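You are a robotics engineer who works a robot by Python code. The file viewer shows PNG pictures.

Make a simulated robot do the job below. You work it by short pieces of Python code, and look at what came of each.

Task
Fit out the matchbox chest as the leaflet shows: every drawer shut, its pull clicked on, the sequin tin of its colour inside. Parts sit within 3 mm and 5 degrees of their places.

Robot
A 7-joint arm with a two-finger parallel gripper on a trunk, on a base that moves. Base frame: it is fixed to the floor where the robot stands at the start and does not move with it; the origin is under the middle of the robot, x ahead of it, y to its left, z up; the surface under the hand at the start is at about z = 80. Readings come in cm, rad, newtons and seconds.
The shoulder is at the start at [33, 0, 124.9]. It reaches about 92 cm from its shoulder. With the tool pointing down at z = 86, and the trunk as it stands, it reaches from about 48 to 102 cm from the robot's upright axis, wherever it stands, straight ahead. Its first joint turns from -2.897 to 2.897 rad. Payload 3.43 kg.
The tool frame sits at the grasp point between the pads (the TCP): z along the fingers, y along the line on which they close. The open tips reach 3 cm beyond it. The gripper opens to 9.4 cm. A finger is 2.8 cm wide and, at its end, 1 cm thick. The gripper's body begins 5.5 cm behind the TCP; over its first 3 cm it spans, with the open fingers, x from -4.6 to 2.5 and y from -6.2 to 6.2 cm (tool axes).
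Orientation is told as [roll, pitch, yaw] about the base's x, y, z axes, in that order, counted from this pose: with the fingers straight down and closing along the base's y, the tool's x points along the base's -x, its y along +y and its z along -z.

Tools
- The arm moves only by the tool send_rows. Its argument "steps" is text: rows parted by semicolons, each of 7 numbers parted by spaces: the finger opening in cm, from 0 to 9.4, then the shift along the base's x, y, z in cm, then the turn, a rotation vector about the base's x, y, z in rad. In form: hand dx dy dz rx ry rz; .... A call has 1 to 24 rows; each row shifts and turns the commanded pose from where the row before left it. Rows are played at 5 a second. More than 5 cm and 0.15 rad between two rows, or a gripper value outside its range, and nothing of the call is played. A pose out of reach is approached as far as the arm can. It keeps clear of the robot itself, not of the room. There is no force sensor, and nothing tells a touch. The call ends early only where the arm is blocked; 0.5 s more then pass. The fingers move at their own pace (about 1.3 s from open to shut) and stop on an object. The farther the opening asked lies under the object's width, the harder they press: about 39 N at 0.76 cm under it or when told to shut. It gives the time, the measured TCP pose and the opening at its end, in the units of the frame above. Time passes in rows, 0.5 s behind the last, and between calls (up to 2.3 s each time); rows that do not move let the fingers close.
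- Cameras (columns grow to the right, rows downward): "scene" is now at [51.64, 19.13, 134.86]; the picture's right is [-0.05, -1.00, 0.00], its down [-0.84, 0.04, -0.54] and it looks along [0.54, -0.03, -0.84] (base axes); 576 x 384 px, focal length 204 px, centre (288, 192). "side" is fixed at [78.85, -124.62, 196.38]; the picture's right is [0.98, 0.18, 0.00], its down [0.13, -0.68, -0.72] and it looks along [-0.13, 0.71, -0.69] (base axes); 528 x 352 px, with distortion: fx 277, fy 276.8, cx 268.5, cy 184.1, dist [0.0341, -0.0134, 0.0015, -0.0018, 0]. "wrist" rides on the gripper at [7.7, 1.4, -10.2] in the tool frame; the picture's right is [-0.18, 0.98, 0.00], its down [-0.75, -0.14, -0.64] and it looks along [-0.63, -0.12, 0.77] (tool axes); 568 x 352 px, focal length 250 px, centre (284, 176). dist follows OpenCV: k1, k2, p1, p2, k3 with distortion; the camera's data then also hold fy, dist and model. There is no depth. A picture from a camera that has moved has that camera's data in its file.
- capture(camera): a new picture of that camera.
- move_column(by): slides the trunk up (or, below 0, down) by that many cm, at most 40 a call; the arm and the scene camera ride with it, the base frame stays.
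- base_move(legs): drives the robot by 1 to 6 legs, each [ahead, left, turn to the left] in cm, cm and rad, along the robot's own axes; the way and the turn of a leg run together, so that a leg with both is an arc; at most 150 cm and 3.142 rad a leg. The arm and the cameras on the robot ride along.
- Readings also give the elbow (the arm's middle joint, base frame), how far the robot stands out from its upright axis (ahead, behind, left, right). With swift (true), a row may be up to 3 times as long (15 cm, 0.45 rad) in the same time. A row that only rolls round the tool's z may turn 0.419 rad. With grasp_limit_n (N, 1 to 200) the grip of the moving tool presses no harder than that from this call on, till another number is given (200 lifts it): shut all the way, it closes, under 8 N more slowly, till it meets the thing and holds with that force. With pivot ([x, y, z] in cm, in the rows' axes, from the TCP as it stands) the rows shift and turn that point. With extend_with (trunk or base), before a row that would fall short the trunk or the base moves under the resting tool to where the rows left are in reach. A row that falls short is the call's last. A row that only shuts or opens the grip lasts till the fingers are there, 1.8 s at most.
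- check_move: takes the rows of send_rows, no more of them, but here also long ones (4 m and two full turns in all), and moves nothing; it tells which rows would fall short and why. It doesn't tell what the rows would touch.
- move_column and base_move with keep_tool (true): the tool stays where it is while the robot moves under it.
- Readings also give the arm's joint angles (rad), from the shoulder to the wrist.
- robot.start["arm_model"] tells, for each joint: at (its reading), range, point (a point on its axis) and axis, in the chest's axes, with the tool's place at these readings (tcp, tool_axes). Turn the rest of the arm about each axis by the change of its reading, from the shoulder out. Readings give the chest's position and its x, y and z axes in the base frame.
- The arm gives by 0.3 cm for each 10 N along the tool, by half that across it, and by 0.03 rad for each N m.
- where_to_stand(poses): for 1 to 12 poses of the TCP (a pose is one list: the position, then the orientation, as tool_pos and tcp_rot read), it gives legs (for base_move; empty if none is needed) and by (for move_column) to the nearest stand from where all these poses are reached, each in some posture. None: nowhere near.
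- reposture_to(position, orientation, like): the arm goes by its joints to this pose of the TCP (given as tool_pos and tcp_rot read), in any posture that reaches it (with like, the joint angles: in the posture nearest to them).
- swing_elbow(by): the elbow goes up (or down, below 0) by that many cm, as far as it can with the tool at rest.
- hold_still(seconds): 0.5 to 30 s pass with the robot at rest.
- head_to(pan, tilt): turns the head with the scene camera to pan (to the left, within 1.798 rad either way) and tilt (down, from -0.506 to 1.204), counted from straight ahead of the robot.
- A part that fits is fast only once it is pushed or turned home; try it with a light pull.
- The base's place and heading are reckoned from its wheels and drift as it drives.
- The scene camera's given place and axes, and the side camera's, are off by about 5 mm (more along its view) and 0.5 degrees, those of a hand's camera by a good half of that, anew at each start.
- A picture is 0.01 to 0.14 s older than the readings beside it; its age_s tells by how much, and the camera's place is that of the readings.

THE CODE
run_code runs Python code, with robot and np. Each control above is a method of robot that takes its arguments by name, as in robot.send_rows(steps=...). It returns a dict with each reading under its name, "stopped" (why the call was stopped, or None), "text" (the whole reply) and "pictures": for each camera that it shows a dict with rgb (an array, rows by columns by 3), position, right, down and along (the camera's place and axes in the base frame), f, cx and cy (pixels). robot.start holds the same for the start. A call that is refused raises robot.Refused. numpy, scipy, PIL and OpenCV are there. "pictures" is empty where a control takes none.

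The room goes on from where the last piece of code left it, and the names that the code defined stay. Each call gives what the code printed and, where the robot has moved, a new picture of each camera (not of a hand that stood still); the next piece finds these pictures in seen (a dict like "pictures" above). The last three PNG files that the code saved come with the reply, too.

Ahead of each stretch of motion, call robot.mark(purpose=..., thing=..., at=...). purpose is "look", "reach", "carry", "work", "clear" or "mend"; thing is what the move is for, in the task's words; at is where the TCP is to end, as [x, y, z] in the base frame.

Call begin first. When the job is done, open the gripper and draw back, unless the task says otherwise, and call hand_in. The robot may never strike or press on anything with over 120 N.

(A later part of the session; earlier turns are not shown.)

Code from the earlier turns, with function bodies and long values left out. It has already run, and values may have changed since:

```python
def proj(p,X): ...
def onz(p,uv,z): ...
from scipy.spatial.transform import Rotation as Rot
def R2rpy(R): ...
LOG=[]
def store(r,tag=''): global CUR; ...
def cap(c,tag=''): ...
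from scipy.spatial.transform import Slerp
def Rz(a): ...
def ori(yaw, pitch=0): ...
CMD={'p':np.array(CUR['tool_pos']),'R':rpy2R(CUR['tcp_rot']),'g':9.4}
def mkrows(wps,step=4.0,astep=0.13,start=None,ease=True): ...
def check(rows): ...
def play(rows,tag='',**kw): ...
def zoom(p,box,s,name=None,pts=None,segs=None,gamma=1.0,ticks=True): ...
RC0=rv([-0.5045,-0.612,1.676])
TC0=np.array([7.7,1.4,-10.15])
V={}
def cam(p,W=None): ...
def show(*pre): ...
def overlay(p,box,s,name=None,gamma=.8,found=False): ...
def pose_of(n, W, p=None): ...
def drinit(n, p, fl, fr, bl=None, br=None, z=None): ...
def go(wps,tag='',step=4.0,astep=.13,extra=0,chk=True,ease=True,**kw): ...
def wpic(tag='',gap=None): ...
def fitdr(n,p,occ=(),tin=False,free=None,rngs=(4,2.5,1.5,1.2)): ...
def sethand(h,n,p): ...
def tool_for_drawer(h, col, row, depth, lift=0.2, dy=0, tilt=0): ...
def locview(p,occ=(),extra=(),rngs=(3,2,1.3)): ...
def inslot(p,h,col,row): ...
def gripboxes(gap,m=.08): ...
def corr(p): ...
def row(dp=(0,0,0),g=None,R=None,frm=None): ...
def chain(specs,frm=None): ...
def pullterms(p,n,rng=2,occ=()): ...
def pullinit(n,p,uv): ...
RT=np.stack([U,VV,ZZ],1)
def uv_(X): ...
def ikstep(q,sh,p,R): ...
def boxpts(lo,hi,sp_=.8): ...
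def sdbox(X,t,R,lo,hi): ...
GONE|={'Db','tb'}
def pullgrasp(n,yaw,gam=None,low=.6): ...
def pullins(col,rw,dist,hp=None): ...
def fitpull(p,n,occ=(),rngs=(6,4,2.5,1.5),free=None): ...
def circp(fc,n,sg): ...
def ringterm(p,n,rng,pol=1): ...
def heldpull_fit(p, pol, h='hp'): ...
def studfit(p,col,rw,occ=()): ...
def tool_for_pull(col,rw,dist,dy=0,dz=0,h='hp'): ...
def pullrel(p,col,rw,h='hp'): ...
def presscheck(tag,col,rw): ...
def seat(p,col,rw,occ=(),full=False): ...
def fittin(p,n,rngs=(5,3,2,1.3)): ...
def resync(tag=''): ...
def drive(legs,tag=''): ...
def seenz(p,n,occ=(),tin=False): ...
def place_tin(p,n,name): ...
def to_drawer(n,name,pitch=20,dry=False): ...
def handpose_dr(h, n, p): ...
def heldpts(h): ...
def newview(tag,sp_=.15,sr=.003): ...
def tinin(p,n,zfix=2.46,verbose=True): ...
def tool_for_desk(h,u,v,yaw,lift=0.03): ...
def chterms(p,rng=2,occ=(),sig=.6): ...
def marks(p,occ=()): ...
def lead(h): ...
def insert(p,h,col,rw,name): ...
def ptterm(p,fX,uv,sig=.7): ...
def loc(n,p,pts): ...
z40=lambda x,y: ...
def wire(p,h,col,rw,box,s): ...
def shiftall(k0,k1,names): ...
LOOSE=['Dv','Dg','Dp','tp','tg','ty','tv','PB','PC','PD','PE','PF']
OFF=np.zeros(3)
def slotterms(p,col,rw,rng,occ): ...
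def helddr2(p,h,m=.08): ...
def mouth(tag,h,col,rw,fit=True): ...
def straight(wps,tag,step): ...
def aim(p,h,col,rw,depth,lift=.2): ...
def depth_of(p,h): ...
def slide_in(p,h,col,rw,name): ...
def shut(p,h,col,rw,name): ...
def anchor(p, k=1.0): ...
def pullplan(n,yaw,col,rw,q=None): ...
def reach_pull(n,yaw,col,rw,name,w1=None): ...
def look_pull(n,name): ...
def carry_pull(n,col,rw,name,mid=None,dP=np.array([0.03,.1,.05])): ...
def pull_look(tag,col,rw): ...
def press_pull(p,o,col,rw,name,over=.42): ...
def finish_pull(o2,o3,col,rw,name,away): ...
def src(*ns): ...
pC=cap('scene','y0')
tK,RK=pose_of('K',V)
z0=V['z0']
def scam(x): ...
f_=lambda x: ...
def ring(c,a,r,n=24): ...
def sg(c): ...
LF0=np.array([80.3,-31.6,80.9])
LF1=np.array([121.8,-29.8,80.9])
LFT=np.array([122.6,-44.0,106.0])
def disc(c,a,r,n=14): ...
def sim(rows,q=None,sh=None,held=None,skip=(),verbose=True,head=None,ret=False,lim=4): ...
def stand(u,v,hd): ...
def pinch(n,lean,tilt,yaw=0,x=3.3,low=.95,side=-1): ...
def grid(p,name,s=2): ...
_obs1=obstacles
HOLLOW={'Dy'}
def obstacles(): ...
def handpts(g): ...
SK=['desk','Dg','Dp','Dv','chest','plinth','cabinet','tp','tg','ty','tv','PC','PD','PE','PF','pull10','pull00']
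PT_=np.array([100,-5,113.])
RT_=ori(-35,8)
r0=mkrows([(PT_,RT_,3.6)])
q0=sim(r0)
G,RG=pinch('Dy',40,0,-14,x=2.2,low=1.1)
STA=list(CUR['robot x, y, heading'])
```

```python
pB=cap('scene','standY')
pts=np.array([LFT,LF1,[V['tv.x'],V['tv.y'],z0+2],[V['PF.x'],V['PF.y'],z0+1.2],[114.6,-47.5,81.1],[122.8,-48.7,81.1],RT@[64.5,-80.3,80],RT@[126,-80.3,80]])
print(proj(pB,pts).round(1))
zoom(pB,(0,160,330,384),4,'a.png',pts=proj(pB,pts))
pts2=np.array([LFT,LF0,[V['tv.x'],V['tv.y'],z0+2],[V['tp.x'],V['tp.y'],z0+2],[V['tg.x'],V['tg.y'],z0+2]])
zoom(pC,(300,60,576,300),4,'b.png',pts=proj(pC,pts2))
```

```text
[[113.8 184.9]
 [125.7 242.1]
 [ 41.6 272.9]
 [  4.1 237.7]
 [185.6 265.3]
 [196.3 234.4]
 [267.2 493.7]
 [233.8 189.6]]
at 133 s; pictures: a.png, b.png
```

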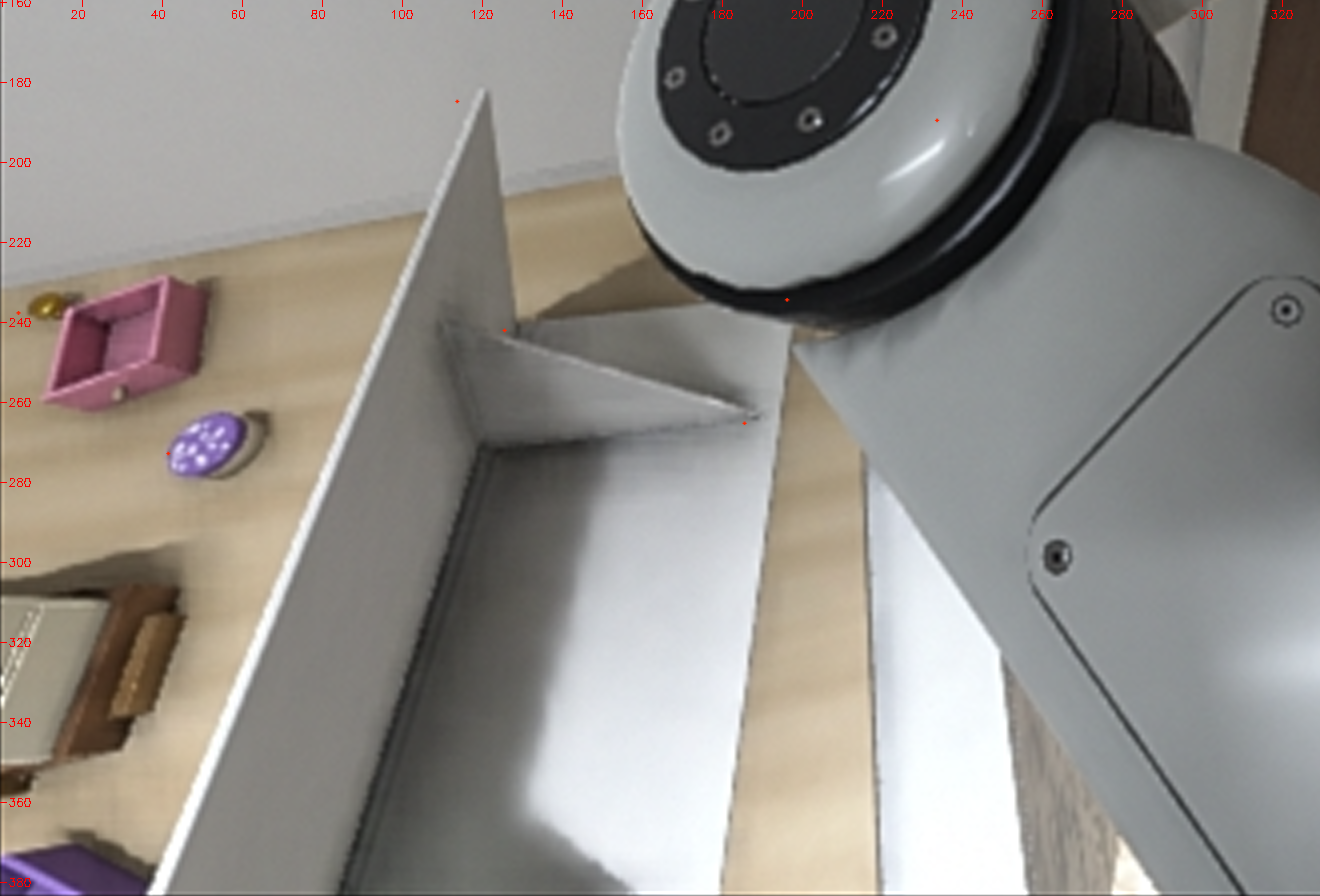

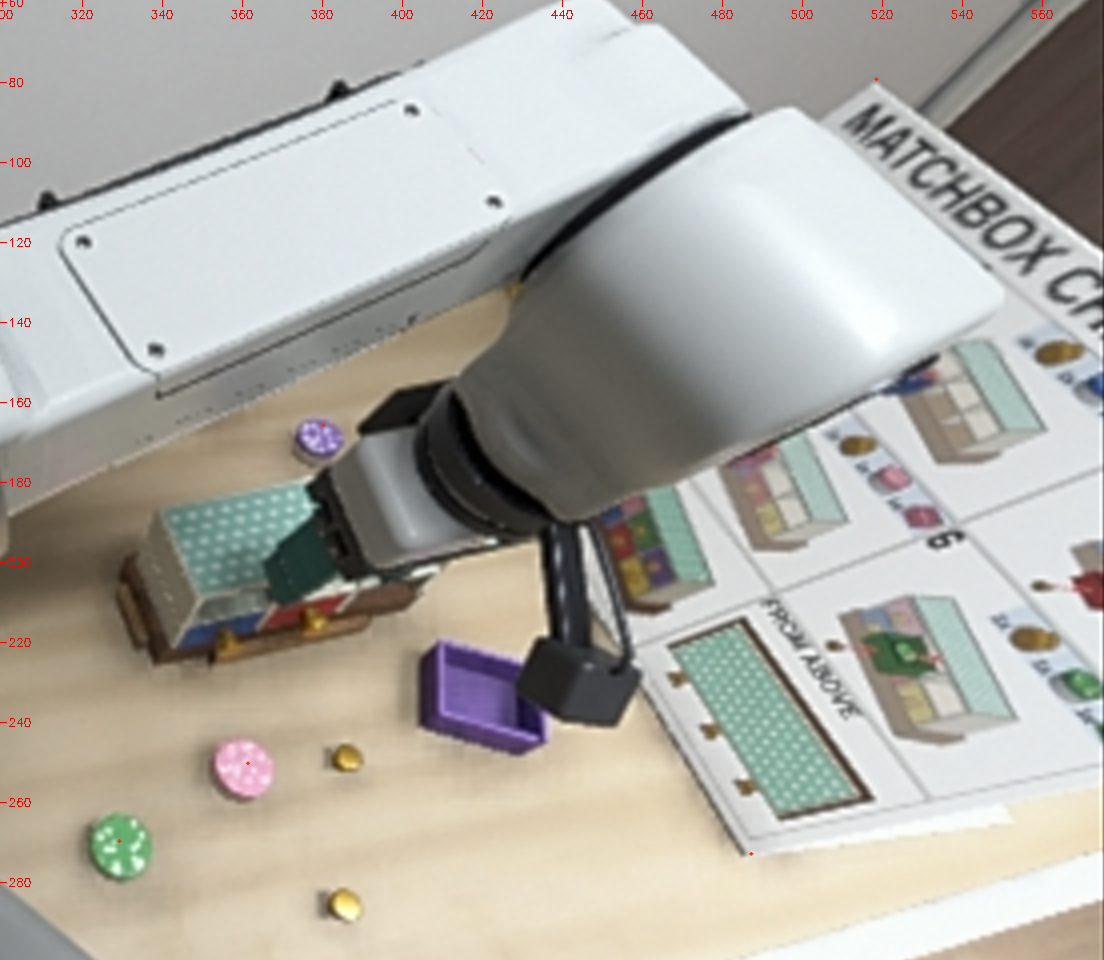

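```python
obs=[((120.8,181.8),LFT),((128.5,242.3),LF1),((50.8,270.5),[V['tv.x'],V['tv.y'],z0+2]),((11.2,235.5),[V['PF.x'],V['PF.y'],z0+1.2]),((189.5,263.5),[114.6,-47.5,81.1])]
for px,X in obs:print((onz(pB,px,X[2])-X).round(2))
for px in[(30,226.5),(100,213.5),(150,204.3)]:print('board back',uv_(onz(pB,px,z0)).round(1))
MAP0=(dict(V),LF0.copy(),LF1.copy(),LFT.copy())
def shiftmap(d):
    global OFF,LF0,LF1,LFT
    d=np.array([d[0],d[1],0.]);OFF=OFF+d
    for n in ['K']+[n for n in LOOSE if n not in GONE]:V[n+'.x']+=d[0];V[n+'.y']+=d[1]
_obs2=obstacles
def obstacles():
    O=_obs2()
    for k in O:
        if k=='foot' or k.startswith('rib'):O[k]=(O[k][0]+OFF,)+O[k][1:]
    O['door']=(OFF,RT,[123,-200,0],[130,-90,250])
    return O
shiftmap([.1,-1.2])
G,RG=pinch('Dy',40,0,-14,x=2.2,low=1.1)
H1=G+RT@[-3,-6,8];print(uv_(H1),uv_(CMD['p']))
Rm=Slerp([0,1],Rot.from_matrix([CMD['R'],RG]))
wps=[(RT@[111,-92,104],Rm(.55).as_matrix(),3.6),(H1,RG,3.6)]
rows=mkrows(wps,4);q1=sim(rows,skip=SK,lim=8);print(check(rows))
sim(mkrows([(G+RT@[-.3,-.6,3.5],RG,3.6),(G,RG,3.6)],2,start=rows[-1]),q1,skip=SK,lim=6)
Rc=RG@RC0;c=dict(position=H1+RG@TC0,right=Rc[:,0],down=Rc[:,1],along=Rc[:,2],f=250,cx=284,cy=176)
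t,R=pose_of('Dy',V);print(proj(c,t+np.array([[0,-2.9,3],[0,2.9,3],[6.7,-2.9,3],[6.7,2.9,3]])@R.T).round(0),proj(c,np.array([LF1,LFT])).round(0))
```

```text
[ 0.59 -0.95  0.  ]
[-0.1  -0.79  0.  ]
[ 0.44 -1.91  0.  ]
[ 0.54 -1.48  0.  ]
[ 0.4  -0.89  0.  ]
board back [126.  -22.9  80.9]
board back [125.9 -41.2  80.9]
board back [125.8 -55.2  80.9]
[114.972 -73.969  93.204] [ 109.537 -117.41   112.85 ]
ik err 0.0000 q end [-1.25  1.5   1.83  1.47 -0.87 -1.55  1.18] min margin [1.6  0.64 0.73 0.76 1.38 0.1  1.83] elbow [ 97. -58. 122.]
   housing/door 1.8@7, fore/door 2.6@8, housing/wall 3.9@13, body/door 4.3@10, fore/wall 4.6@13, wrist/door 5.6@11, body/wall 5.7@13, cam/leaflet 6.8@13, fingers/Dynear 6.8@13, fingers/Dyback 6.8@13 | rows 14
every row is in reach
ik err 0.0000 q end [-1.18  1.36  1.86  1.1  -0.79 -1.32  1.32] min margin [1.61 0.67 0.71 1.07 2.   0.48 1.68] elbow [ 99. -60. 116.]
   fingers/Dyback 0.5@6, fingers/Dyfloor 0.7@6, fingers/Dynear 0.9@6, fingers/Dyfront 1.3@6, housing/wall 2.2@6, fingers/Dyfar 2.4@6, fore/wall 2.6@6, fingers/foot 2.6@6, body/wall 2.7@6, cam/wall 4.2@6 | rows 7
[[300.  50.]
 [363.  20.]
 [329. 120.]
 [394.  92.]] [[  241.   -55.]
 [-2388. -4354.]]
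at 133 s; pictures: scene, wrist, side
```

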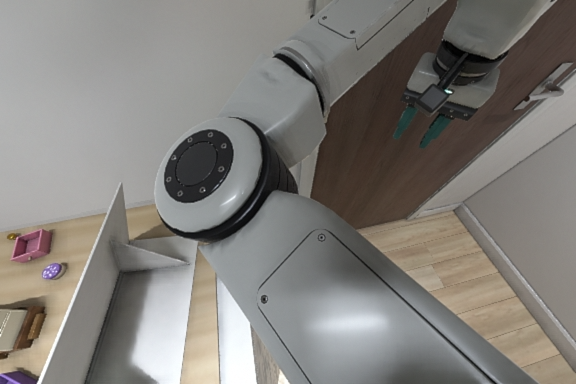

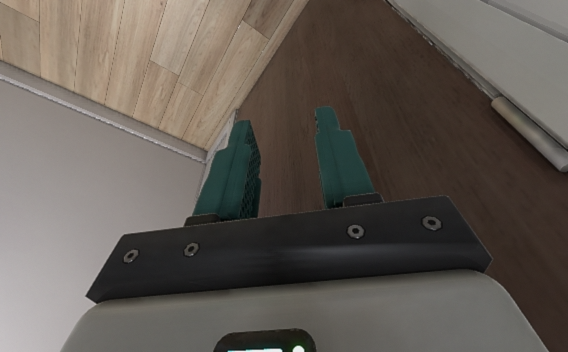

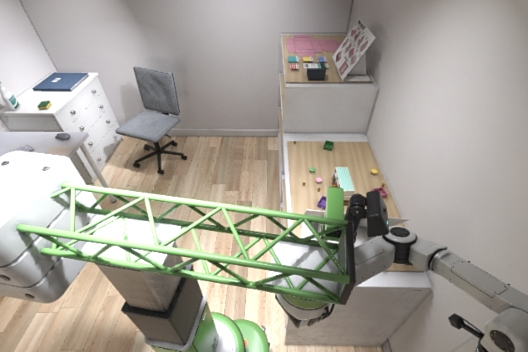

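```python
H1=G+RT@[-3.5,-5,7.5]
wps=[(RT@[107.5,-91,102],Rm(.6).as_matrix(),3.6),(H1,RG,3.6)]
rows=mkrows(wps,4);q1=sim(rows,skip=SK,lim=8)
robot.mark(purpose='reach',thing='yellow drawer',at=list(G))
go(wps,'ydr0')
p=wpic('ydr0');sim([dict(CMD)],skip=SK,lim=8)
t,R=pose_of('Dy',V);zoom(p,(200,0,480,200),4.5,'a.png',pts=proj(cam(p),t+np.array([[0,-2.9,3.18],[0,2.9,3.18],[6.75,-2.9,3],[6.75,2.9,3]])@R.T),gamma=.8)
```

```text
ik err 0.0000 q end [-1.27  1.5   1.84  1.47 -0.86 -1.53  1.18] min margin [1.55 0.65 0.72 0.66 1.38 0.09 1.82] elbow [ 97. -58. 121.]
   housing/door 3.8@0, housing/wall 4.4@13, fore/door 4.8@0, fore/wall 5.2@13, cam/leaflet 5.7@13, fingers/Dynear 6.1@13, fingers/Dyback 6.1@13, body/wall 6.2@13, wrist/door 6.7@13, body/door 6.7@11 | rows 14
t 136.7 pos [125.46, -52.42, 92.67] rot [-0.005, 0.692, -1.51] gap 3.63 stopped None 
 q [-1.3, 1.421, 1.738, 1.477, -0.773, -1.604, 1.248] elbow [95.59, -57.5, 118.82] base [48.9, -91.74, -0.007] chest [82.12, -91.86, 125.0]
 err [ 0.174 -0.153 -0.034] [-0.006  0.003 -0.001] rows 14
pic 72 camtool [  7.7     1.334 -10.263] fused-cmd [ 0.054 -0.078  0.025] [-0.005  0.002 -0.001]
ik err 0.0000 q end [-1.3   1.42  1.74  1.48 -0.77 -1.6   1.25] min margin [1.56 0.74 0.82 1.09 2.1  0.41 1.75] elbow [ 96. -58. 119.]
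   housing/wall 5.0@0, fore/wall 5.6@0, cam/leaflet 5.7@0, fingers/Dynear 6.1@0, fingers/Dyback 6.1@0, body/wall 6.2@0, wrist/door 6.7@0, housing/door 7.4@0, cam/wall 7.7@0, fore/door 7.7@0 | rows 1
at 137 s; pictures: scene, wrist, side, a.png
```

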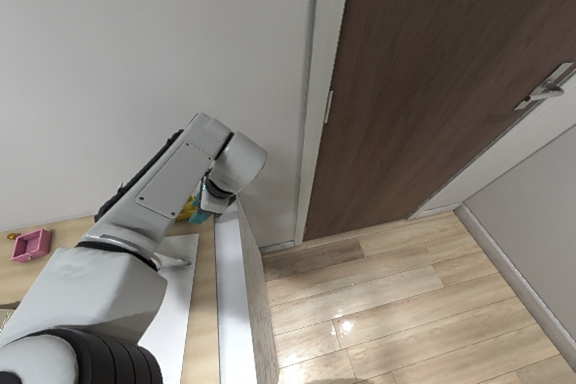

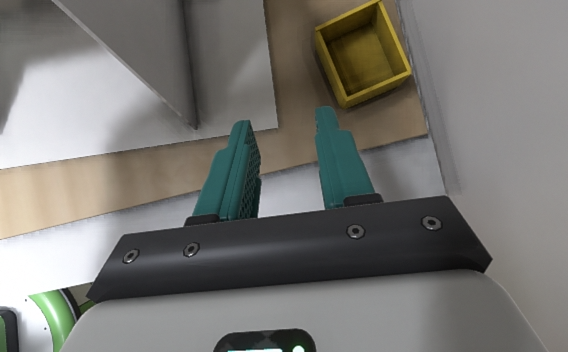

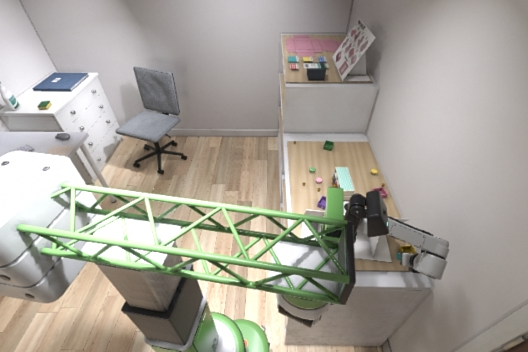

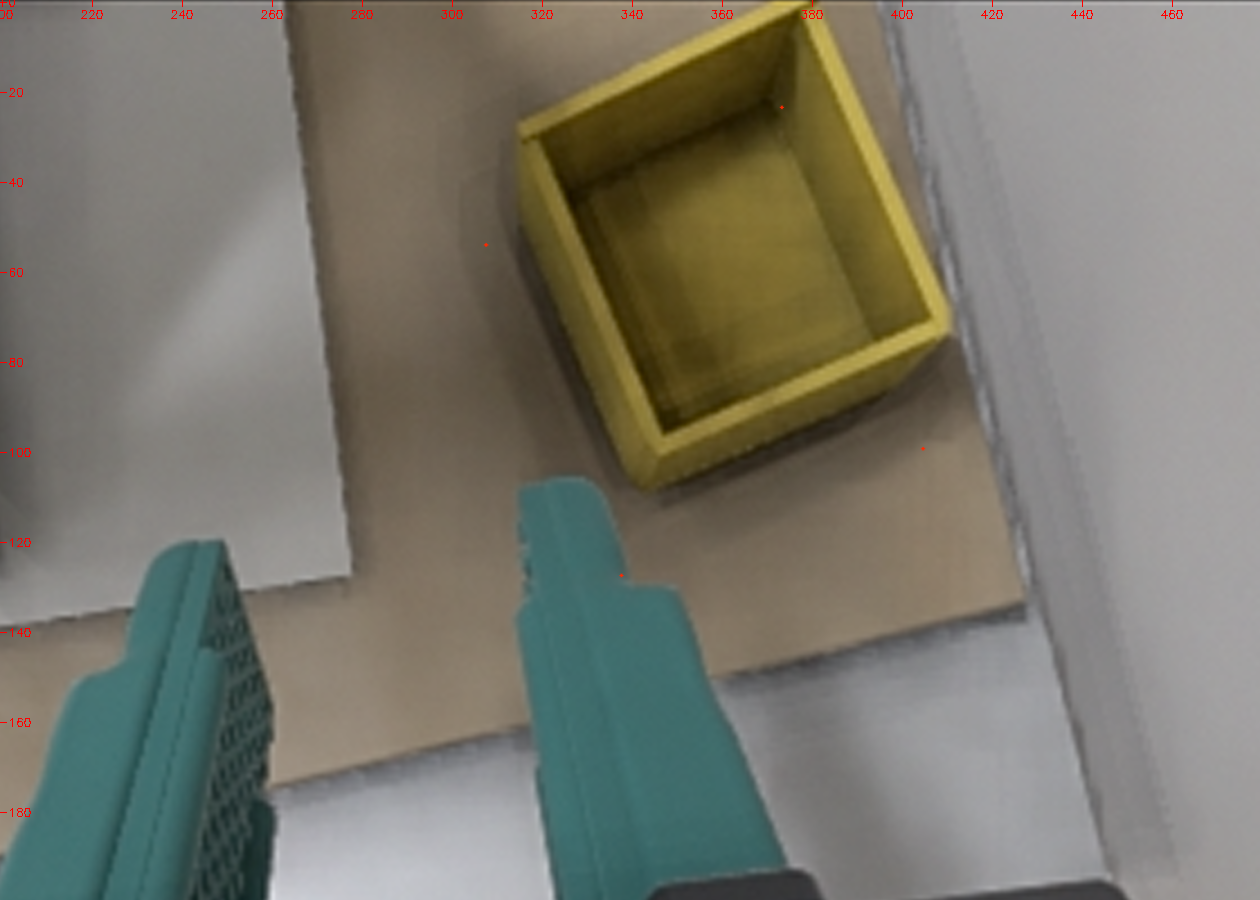

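```python
old=np.array([V['Dy.x'],V['Dy.y']])
drinit('Dy',p,(380,-2),(314.7,27.7),(410.7,73),(345,101));fitdr('Dy',p);print(old,uv_([V['Dy.x'],V['Dy.y'],0]),np.degrees(V['Dy.a']));print('seen z',seenz(p,'Dy'))
c=cam(p)
for nm,px,z in[('foot corner',(277.5,127),.3),('foot edge',(263.5,5),.3),('rib foot',(196,128),.3),('board corner',(427.3,133),0),('board edge',(397,10),0),('wall line',(446,190),-.9),('wall line',(428,125),-.9)]:
    X=onz(c,px,z0+z);print(nm,X.round(1),np.round(uv_(X),1))
overlay(p,(290,0,440,130),8,'a.png')
```

```text
Dy W 5.732496598949412 L 6.790211410100939
Dy n 159 rms 0.46
Dy.x=130.439(0.009)  Dy.y=-39.729(0.007)  Dy.a=-1.264(0.003)
[129.693 -41.888] [121.698 -61.5     0.   ] -72.42478415246767
seen z [131.448 -42.965  80.952]
foot corner [123.5 -48.1  81.2] [113.4 -68.6  81.2]
foot edge [123.  -36.   81.2] [115.  -56.6  81.2]
rib foot [115.1 -47.4  81.2] [105.3 -66.4  81.2]
board corner [137.3 -50.   80.9] [126.7 -72.8  80.9]
board edge [135.5 -38.3  80.9] [126.9 -61.   80.9]
wall line [139.  -55.4  80. ] [127.4 -78.5  80. ]
wall line [137.8 -49.1  80. ] [127.4 -72.   80. ]
at 137 s; pictures: a.png
```

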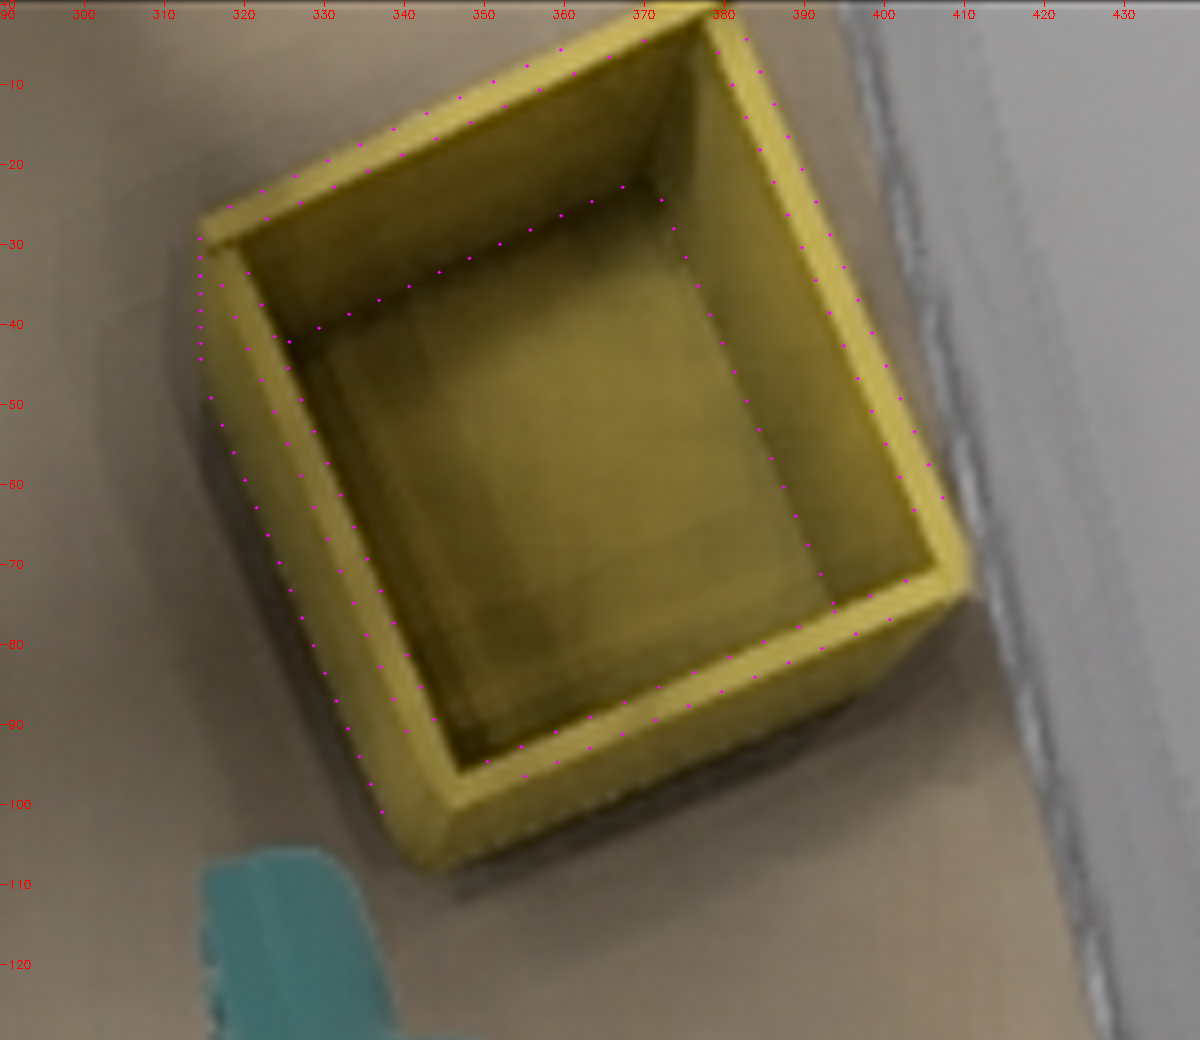

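```python
dy=(V['Dy.x'],V['Dy.y']);shiftmap([.7,1.9]);V['Dy.x'],V['Dy.y']=dy
G,RG=pinch('Dy',40,0,-14,x=2.2,low=1.1)
wps=[(G+RT@[-.3,-.8,3.6],RG,3.6),(G,RG,3.6)]
rows=mkrows(wps,2);sim(rows,skip=SK,lim=6);print(check(rows))
robot.mark(purpose='reach',thing='yellow drawer',at=list(G))
go(wps,'ydr1',step=2)
p=wpic('ydr1');sim([dict(CMD)],skip=SK,lim=6);fitdr('Dy',p);overlay(p,(220,60,420,200),6,'a.png')
```

```text
ik err 0.0000 q end [-1.18  1.3   1.73  1.01 -0.7  -1.32  1.44] min margin [1.57 0.75 0.83 0.97 2.1  0.43 1.56] elbow [ 99. -60. 115.]
   fingers/Dyback 0.5@7, fingers/Dyfloor 0.7@7, fingers/Dynear 0.9@7, fingers/Dyfront 1.3@7, fingers/Dyfar 2.4@7, fingers/foot 2.6@7, body/wall 2.7@7, housing/wall 3.3@7, fore/wall 3.3@7, cam/wall 4.1@7 | rows 8
every row is in reach
t 138.7 pos [128.71, -44.78, 85.21] rot [-0.007, 0.692, -1.51] gap 3.63 stopped None 
 q [-1.182, 1.293, 1.714, 1.007, -0.691, -1.332, 1.447] elbow [99.32, -60.56, 114.23] base [48.91, -91.74, -0.007] chest [82.13, -91.85, 125.0]
 err [ 0.097 -0.202  0.006] [-0.006  0.005  0.003] rows 8
pic 73 camtool [  7.68    1.334 -10.023] fused-cmd [ 0.    -0.063 -0.013] [-0.006  0.003  0.002]
ik err 0.0001 q end [-1.18  1.29  1.72  1.01 -0.68 -1.33  1.44] min margin [1.68 0.87 0.85 0.98 2.18 0.68 1.56] elbow [ 99. -60. 114.]
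   fingers/Dyback 0.5@0, fingers/Dyfloor 0.7@0, fingers/Dynear 0.9@0, fingers/Dyfront 1.3@0, fingers/Dyfar 2.4@0, fingers/foot 2.6@0, body/wall 2.7@0, fore/wall 3.3@0, housing/wall 3.3@0, cam/wall 4.1@0 | rows 1
Dy n 106 rms 0.5
Dy.x=130.415(0.008)  Dy.y=-39.756(0.006)  Dy.a=-1.262(0.002)
at 139 s; pictures: scene, wrist, side, a.png
```

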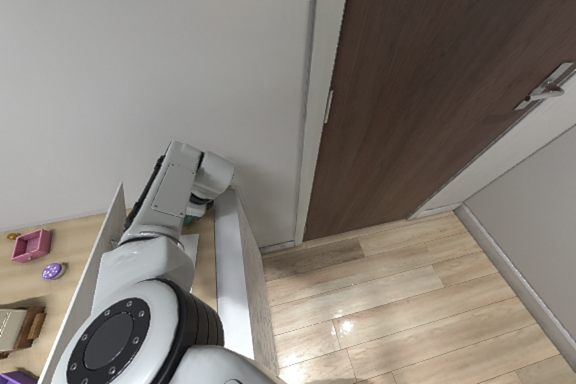

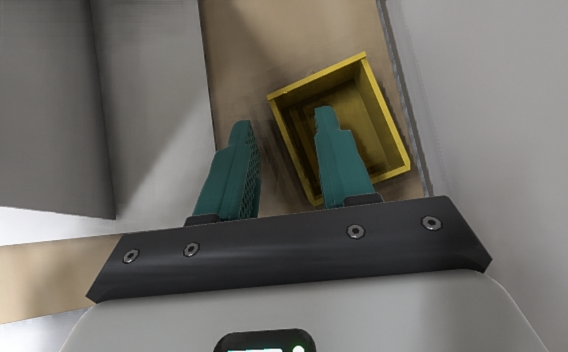

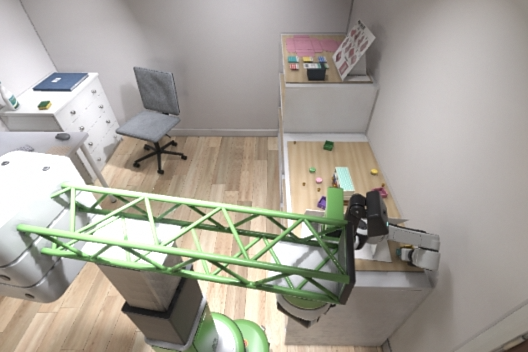

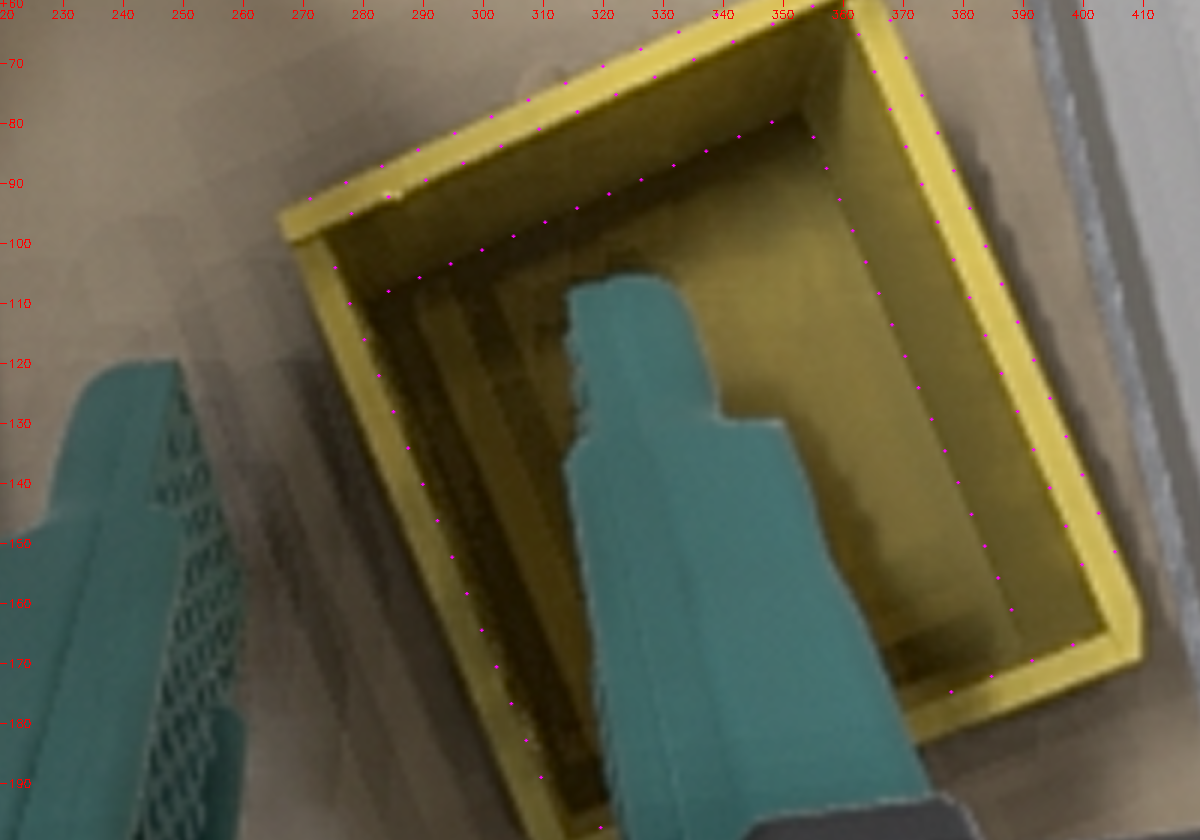

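```python
play(chain([((0,0,0),1.4)])+chain([((0,0,0),0)]),'ydr2',grasp_limit_n=15)
p=wpic('ydr2');zoom(p,(220,50,420,210),6,'a.png',gamma=.8)
```

```text
t 141.9 pos [128.67, -44.78, 85.23] rot [-0.005, 0.702, -1.509] gap 0.22 stopped None 
 q [-1.182, 1.293, 1.716, 1.012, -0.682, -1.337, 1.44] elbow [99.32, -60.56, 114.23] base [48.9, -91.74, -0.007] chest [82.12, -91.86, 125.0]
 err [ 0.057 -0.202  0.026] [0.004 0.004 0.003] rows 2
pic 74 camtool [ 7.682  1.538 -9.973] fused-cmd [ 0.015 -0.056 -0.006] [0.003 0.003 0.002]
at 142 s; pictures: scene, wrist, side, a.png
```

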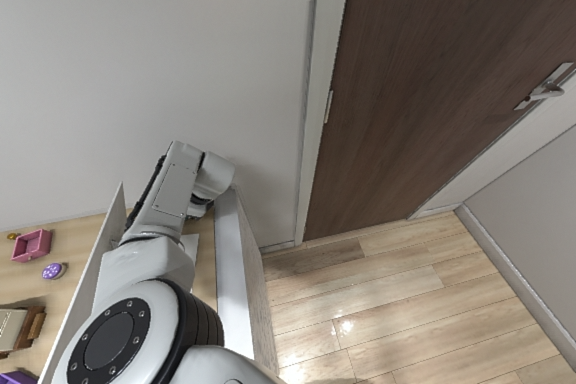

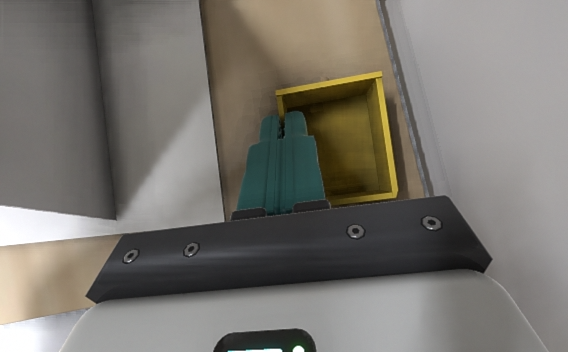

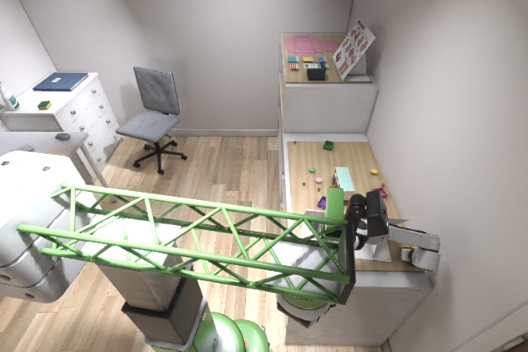

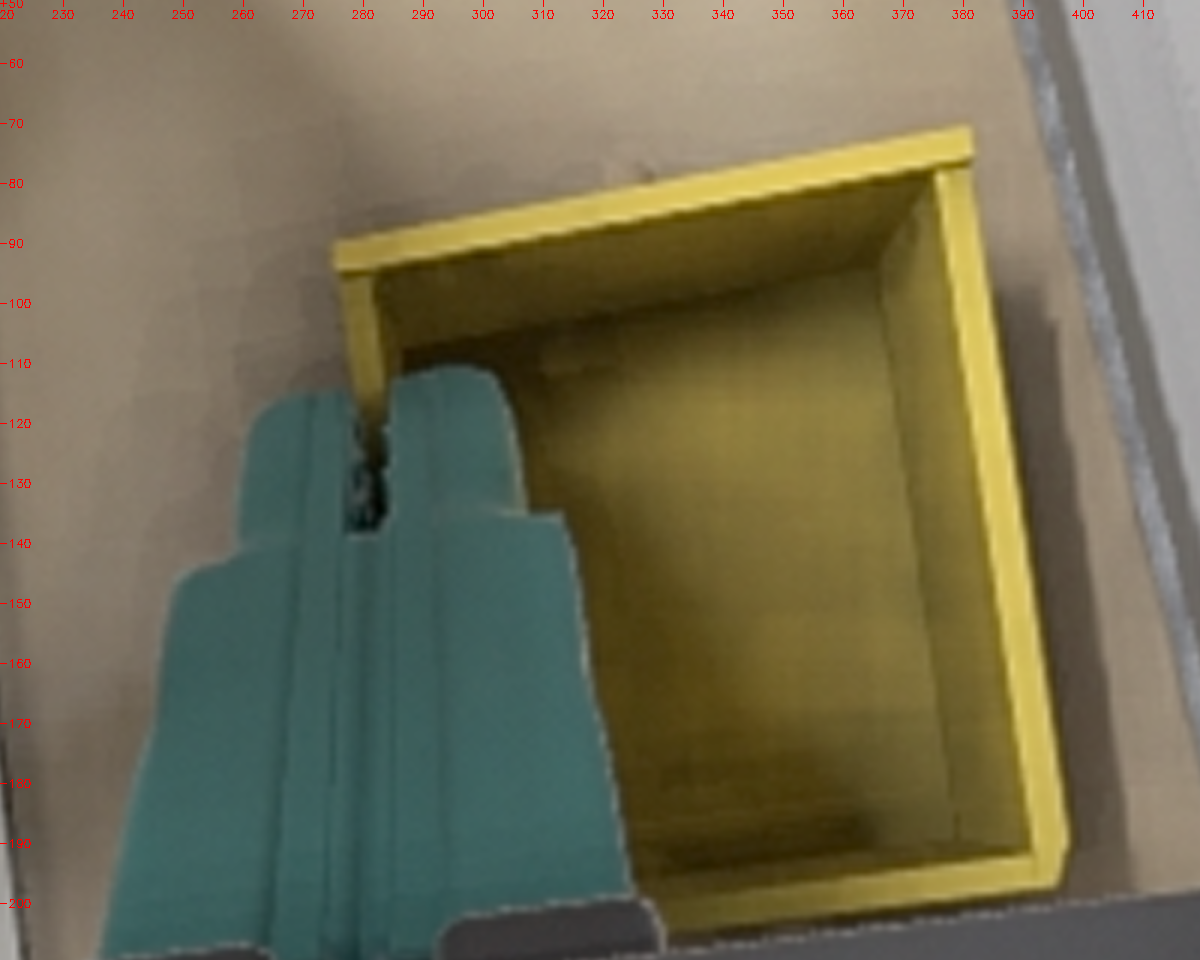

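```python
drinit('Dy',p,(381.3,70.8),(275.2,90),(397,196.5),None) if 0 else None
c=cam(p);a_,b_=onz(c,(381.3,70.8),z0+3.18),onz(c,(275.2,90),z0+3.18);f_=(a_+b_)/2;e_=a_-b_
V['Dy.x'],V['Dy.y']=f_[:2];V['Dy.a']=np.arctan2(-e_[0],e_[1]);fitdr('Dy',p)
sethand('hy','Dy',p);show('hy.');fitdr('hy',p,rngs=(2,1.5,1.2));overlay(p,(240,55,420,210),6,'a.png')
GONE.add('Dy')
Rm=Slerp([0,1],Rot.from_matrix([CMD['R'],ori(-35,0)]))
G=CMD['p'].copy()
wps=[(G+RT@[-.6,-.6,2.5],None,0),(G+RT@[-5,-7,9],Rm(.1).as_matrix(),0),(RT@[107,-88,105],Rm(.6).as_matrix(),0),(RT@[103,-98,115],Rm(1).as_matrix(),0)]
rows=mkrows(wps,3.5);q1=sim(rows,held=heldpts('hy'),skip=SK,lim=7);print(check(rows));print('lowest',(rows[-1]['p']+heldpts('hy')@rows[-1]['R'].T)[:,2].min())
```

```text
Dy n 94 rms 0.7
Dy.x=131.112(0.009)  Dy.y=-40.195(0.005)  Dy.a=-1.508(0.002)
hy.x=0.495(0.000)  hy.y=2.778(0.000)  hy.z=6.028(0.000)  hy.a=-0.003(0.000)  hy.b=-0.702(0.000)  hy.c=0.005(0.000)
hy n 101 rms 0.33
hy.x=0.579(0.017)  hy.y=2.697(0.014)  hy.z=5.905(0.020)  hy.a=0.004(0.003)  hy.b=-0.691(0.005)  hy.c=-0.019(0.005)
ik err 0.0000 q end [-1.26  1.46  1.18  1.96 -1.62 -1.98 -0.08] min margin [1.51 0.7  0.85 0.6  1.25 0.03 1.57] elbow [ 97. -58. 122.]
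   held/upstand 1.8@0, held/wall 2.1@0, body/wall 3.1@0, housing/wall 3.7@0, fore/wall 3.7@0, cam/leaflet 4.0@1, cam/wall 4.5@0, fingers/foot 4.8@0, wrist/wall 4.8@0, held/foot 5.0@0 | rows 15
every row is in reach
lowest 108.54138981580456
at 142 s; pictures: scene, wrist, side, a.png
```

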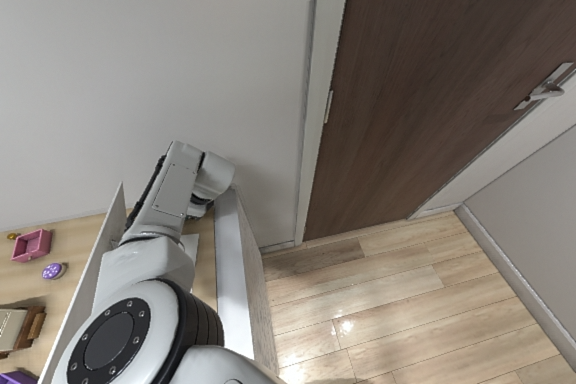

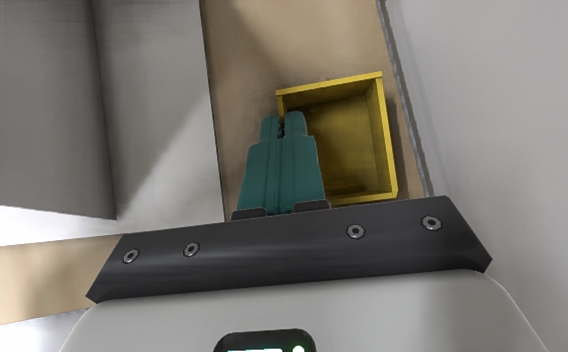

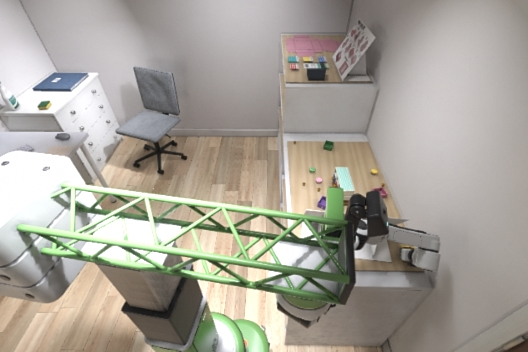

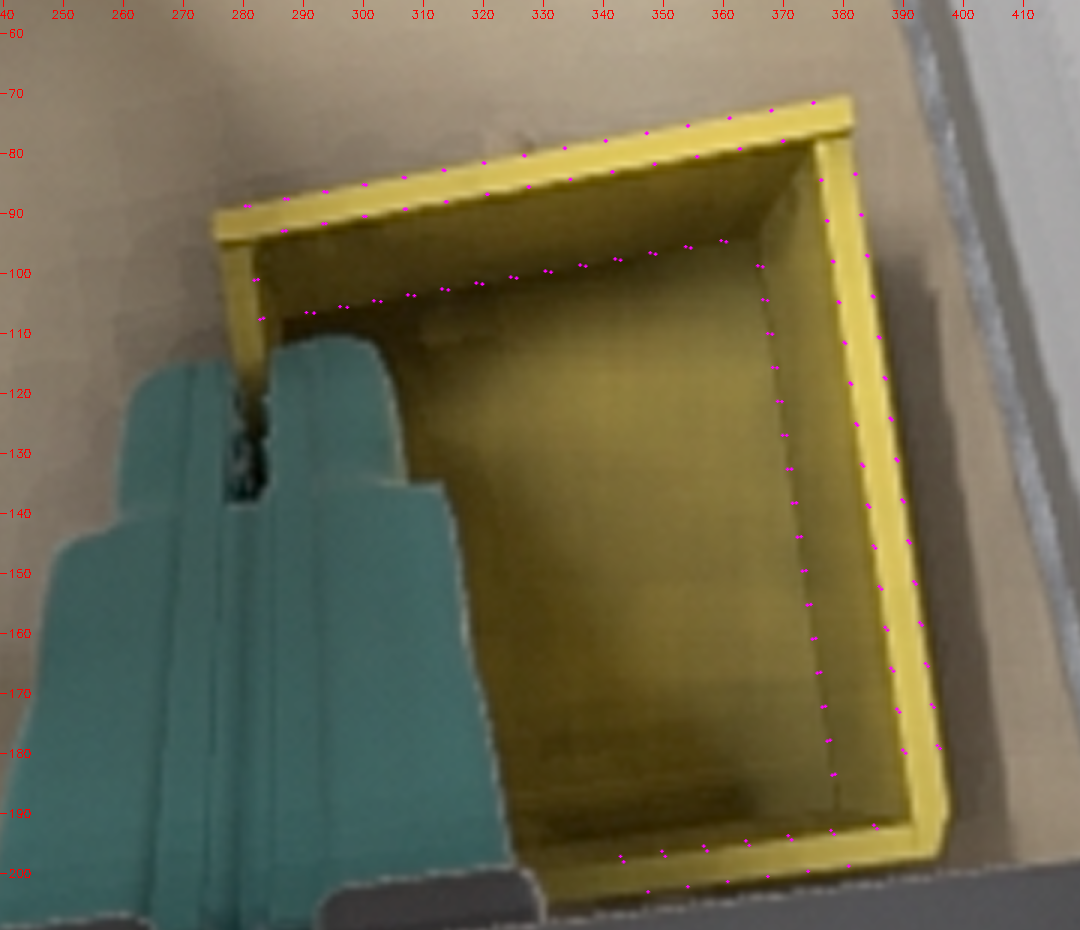

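```python
robot.mark(purpose='carry',thing='yellow drawer',at=list(RT@[77,-31,85]))
play(chain([(RT@[-.2,-.1,.8],0),(RT@[-.5,-.6,1.6],0)]),'ydr3')
p=wpic('ydr3');fitdr('hy',p,rngs=(4,2,1.5,1.2));overlay(p,(240,55,420,210),6,'a.png')
```

```text
t 142.7 pos [128.18, -45.63, 87.57] rot [-0.004, 0.702, -1.509] gap 0.21 stopped None 
 q [-1.218, 1.342, 1.737, 1.119, -0.719, -1.389, 1.407] elbow [98.24, -59.51, 115.81] base [48.9, -91.74, -0.007] chest [82.12, -91.86, 124.99]
 err [ 0.137 -0.243 -0.034] [0.004 0.003 0.002] rows 2
pic 75 camtool [  7.78    1.309 -10.032] fused-cmd [ 0.014 -0.093 -0.009] [0.003 0.002 0.002]
hy n 101 rms 0.29
hy.x=0.578(0.017)  hy.y=2.695(0.014)  hy.z=5.917(0.020)  hy.a=0.006(0.003)  hy.b=-0.689(0.005)  hy.c=-0.020(0.005)
at 143 s; pictures: scene, wrist, side, a.png
```

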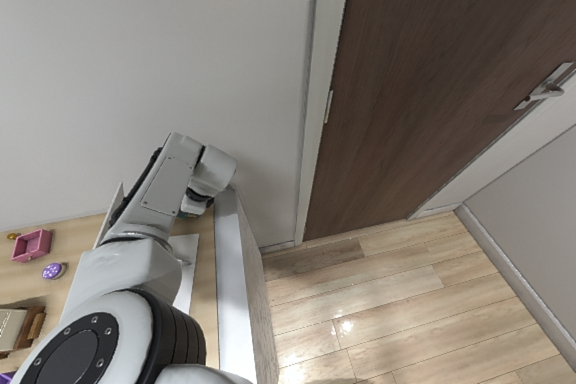

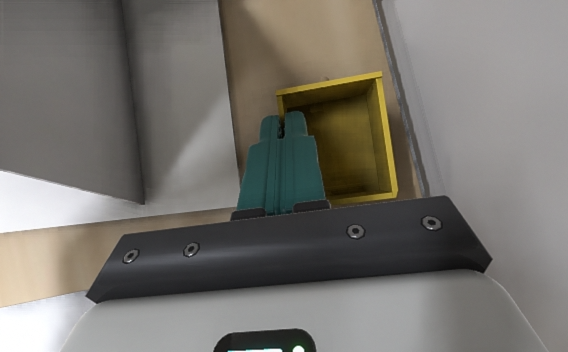

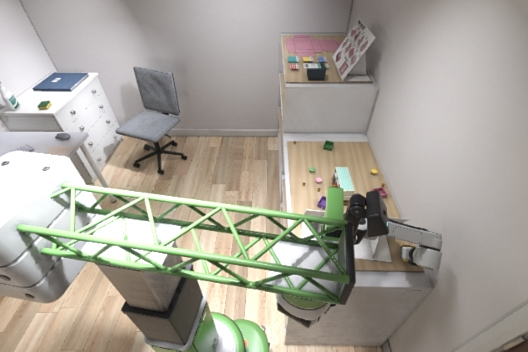

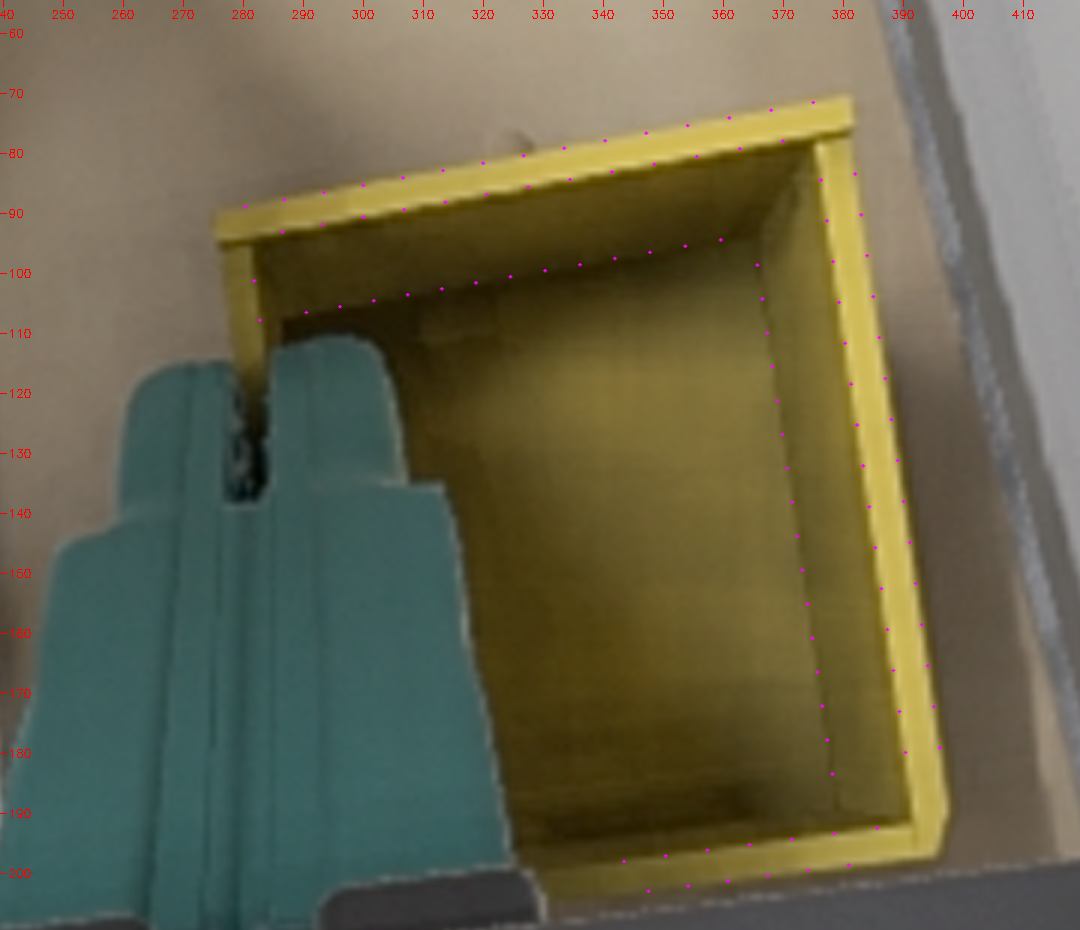

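```python
Rm=Slerp([0,1],Rot.from_matrix([CMD['R'],ori(-35,10)]))
wps=[(G+RT@[-5,-6.5,9],Rm(.1).as_matrix(),0),(RT@[108,-84,105],Rm(.6).as_matrix(),0),(RT@[106,-94,116],Rm(1).as_matrix(),0)]
rows=mkrows(wps,3.5);q1=sim(rows,held=heldpts('hy'),skip=SK,lim=7);lo=(rows[-1]['p']+heldpts('hy')@rows[-1]['R'].T)[:,2].min();print('lowest',lo);assert lo>109
robot.mark(purpose='carry',thing='yellow drawer',at=list(RT@[77,-31,85]))
go(wps,'ydr4',step=3.5)
p=wpic('ydr4');old=[V['hy.'+k] for k in'xyzabc'];fitdr('hy',p,rngs=(4,2,1.5,1.2))
assert np.abs(np.array([V['hy.'+k] for k in'xyzabc'])-old).max()<.15 and CUR['elbow'][2]>116 and CUR['tool_pos'][2]>115.5
b=np.array(CUR['robot x, y, heading']);d=Rz(-b[2])@(np.array([21.3,-1.5,0])-[b[0],b[1],0]);print(d)
p=drive([[float(d[0]),float(d[1]),0]],'standA3')
```

```text
ik err 0.0000 q end [-1.33  1.36  1.05  1.88 -1.53 -1.95  0.12] min margin [1.44 0.74 0.84 0.68 1.33 0.05 1.63] elbow [ 94. -57. 119.]
   held/wall 3.4@0, held/upstand 3.5@0, cam/leaflet 3.8@1, body/wall 4.3@0, housing/wall 4.4@0, fore/wall 4.5@0, held/foot 5.0@0, fingers/foot 5.4@0, cam/wall 5.9@0, wrist/wall 6.0@0 | rows 13
lowest 109.42350586899401
t 145.8 pos [120.64, -74.4, 116.12] rot [-0.005, -0.172, -0.608] gap 0.21 stopped None 
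 q [-1.356, 1.403, 1.1, 1.881, -1.574, -1.895, 0.113] elbow [93.16, -56.76, 120.47] base [48.9, -91.74, -0.007] chest [82.11, -91.78, 125.04]
 err [0.096 0.039 0.12 ] [-0.003  0.005  0.002] rows 13
pic 76 camtool [  7.807   1.399 -10.001] fused-cmd [0.02  0.047 0.04 ] [-0.002  0.005  0.002]
hy n 90 rms 0.37
hy.x=0.508(0.018)  hy.y=2.726(0.015)  hy.z=5.935(0.024)  hy.a=-0.000(0.003)  hy.b=-0.704(0.005)  hy.c=-0.009(0.006)
[-28.231  90.045   0.   ]
t 153.1 pos [94.32, 12.7, 115.98] rot [-0.005, -0.174, -0.619] gap 0.21 stopped None 
 q [-1.337, 1.37, 1.059, 1.88, -1.548, -1.943, 0.113] elbow [68.29, 30.5, 119.38] base [23.08, -3.25, -0.018] chest [55.69, -4.18, 124.66]
resync [ 94.247  12.934 115.956] [-0.003 -0.173 -0.618] pic 77
at 153 s; pictures: scene, wrist, side
```

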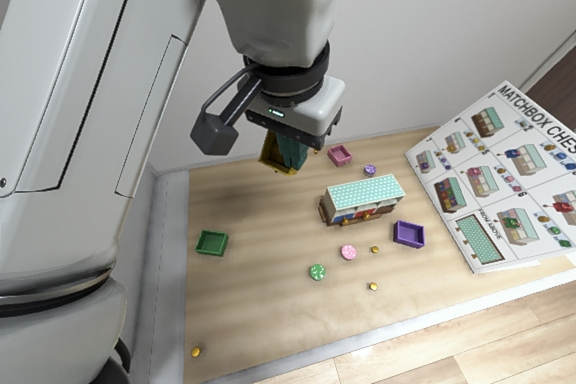

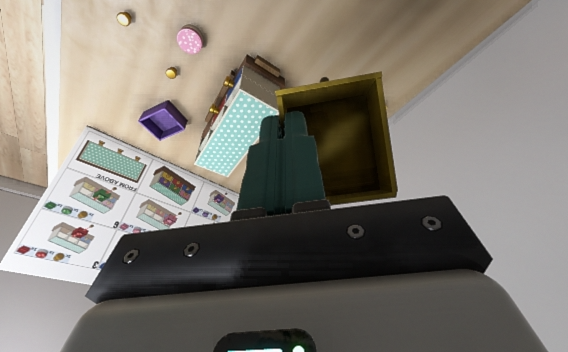

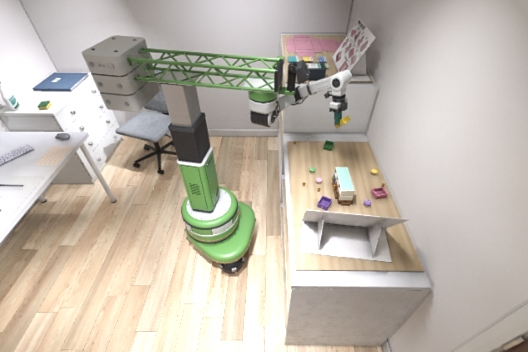

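```python
for n in ['K']+[n for n in LOOSE if n not in GONE]:
    for k in'xy':V[n+'.'+k]=MAP0[0][n+'.'+k]
OFF=np.zeros(3)
p=newview('standA3',1.5,.02);c=cam(p)
pts=np.array([[V['tp.x'],V['tp.y'],z0+2],[V['PC.x'],V['PC.y'],z0+1.5],[V['PD.x'],V['PD.y'],z0+1.5]]+[tK+RK@x for x in([0,-9.7,10.39],[7.2,-9.7,10.39],[0,9.7,10.39])])
zoom(p,(100,0,320,190),6,'a.png',pts=proj(c,pts));print(proj(c,pts).round(1))
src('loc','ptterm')
```

```text
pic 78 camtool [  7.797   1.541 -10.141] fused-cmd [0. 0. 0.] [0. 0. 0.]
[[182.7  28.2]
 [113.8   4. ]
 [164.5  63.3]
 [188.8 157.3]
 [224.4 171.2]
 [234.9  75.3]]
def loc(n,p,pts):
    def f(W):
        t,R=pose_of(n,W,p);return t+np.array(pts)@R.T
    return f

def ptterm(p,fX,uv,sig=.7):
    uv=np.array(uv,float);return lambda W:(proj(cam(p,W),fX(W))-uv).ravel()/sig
at 153 s; pictures: a.png
```

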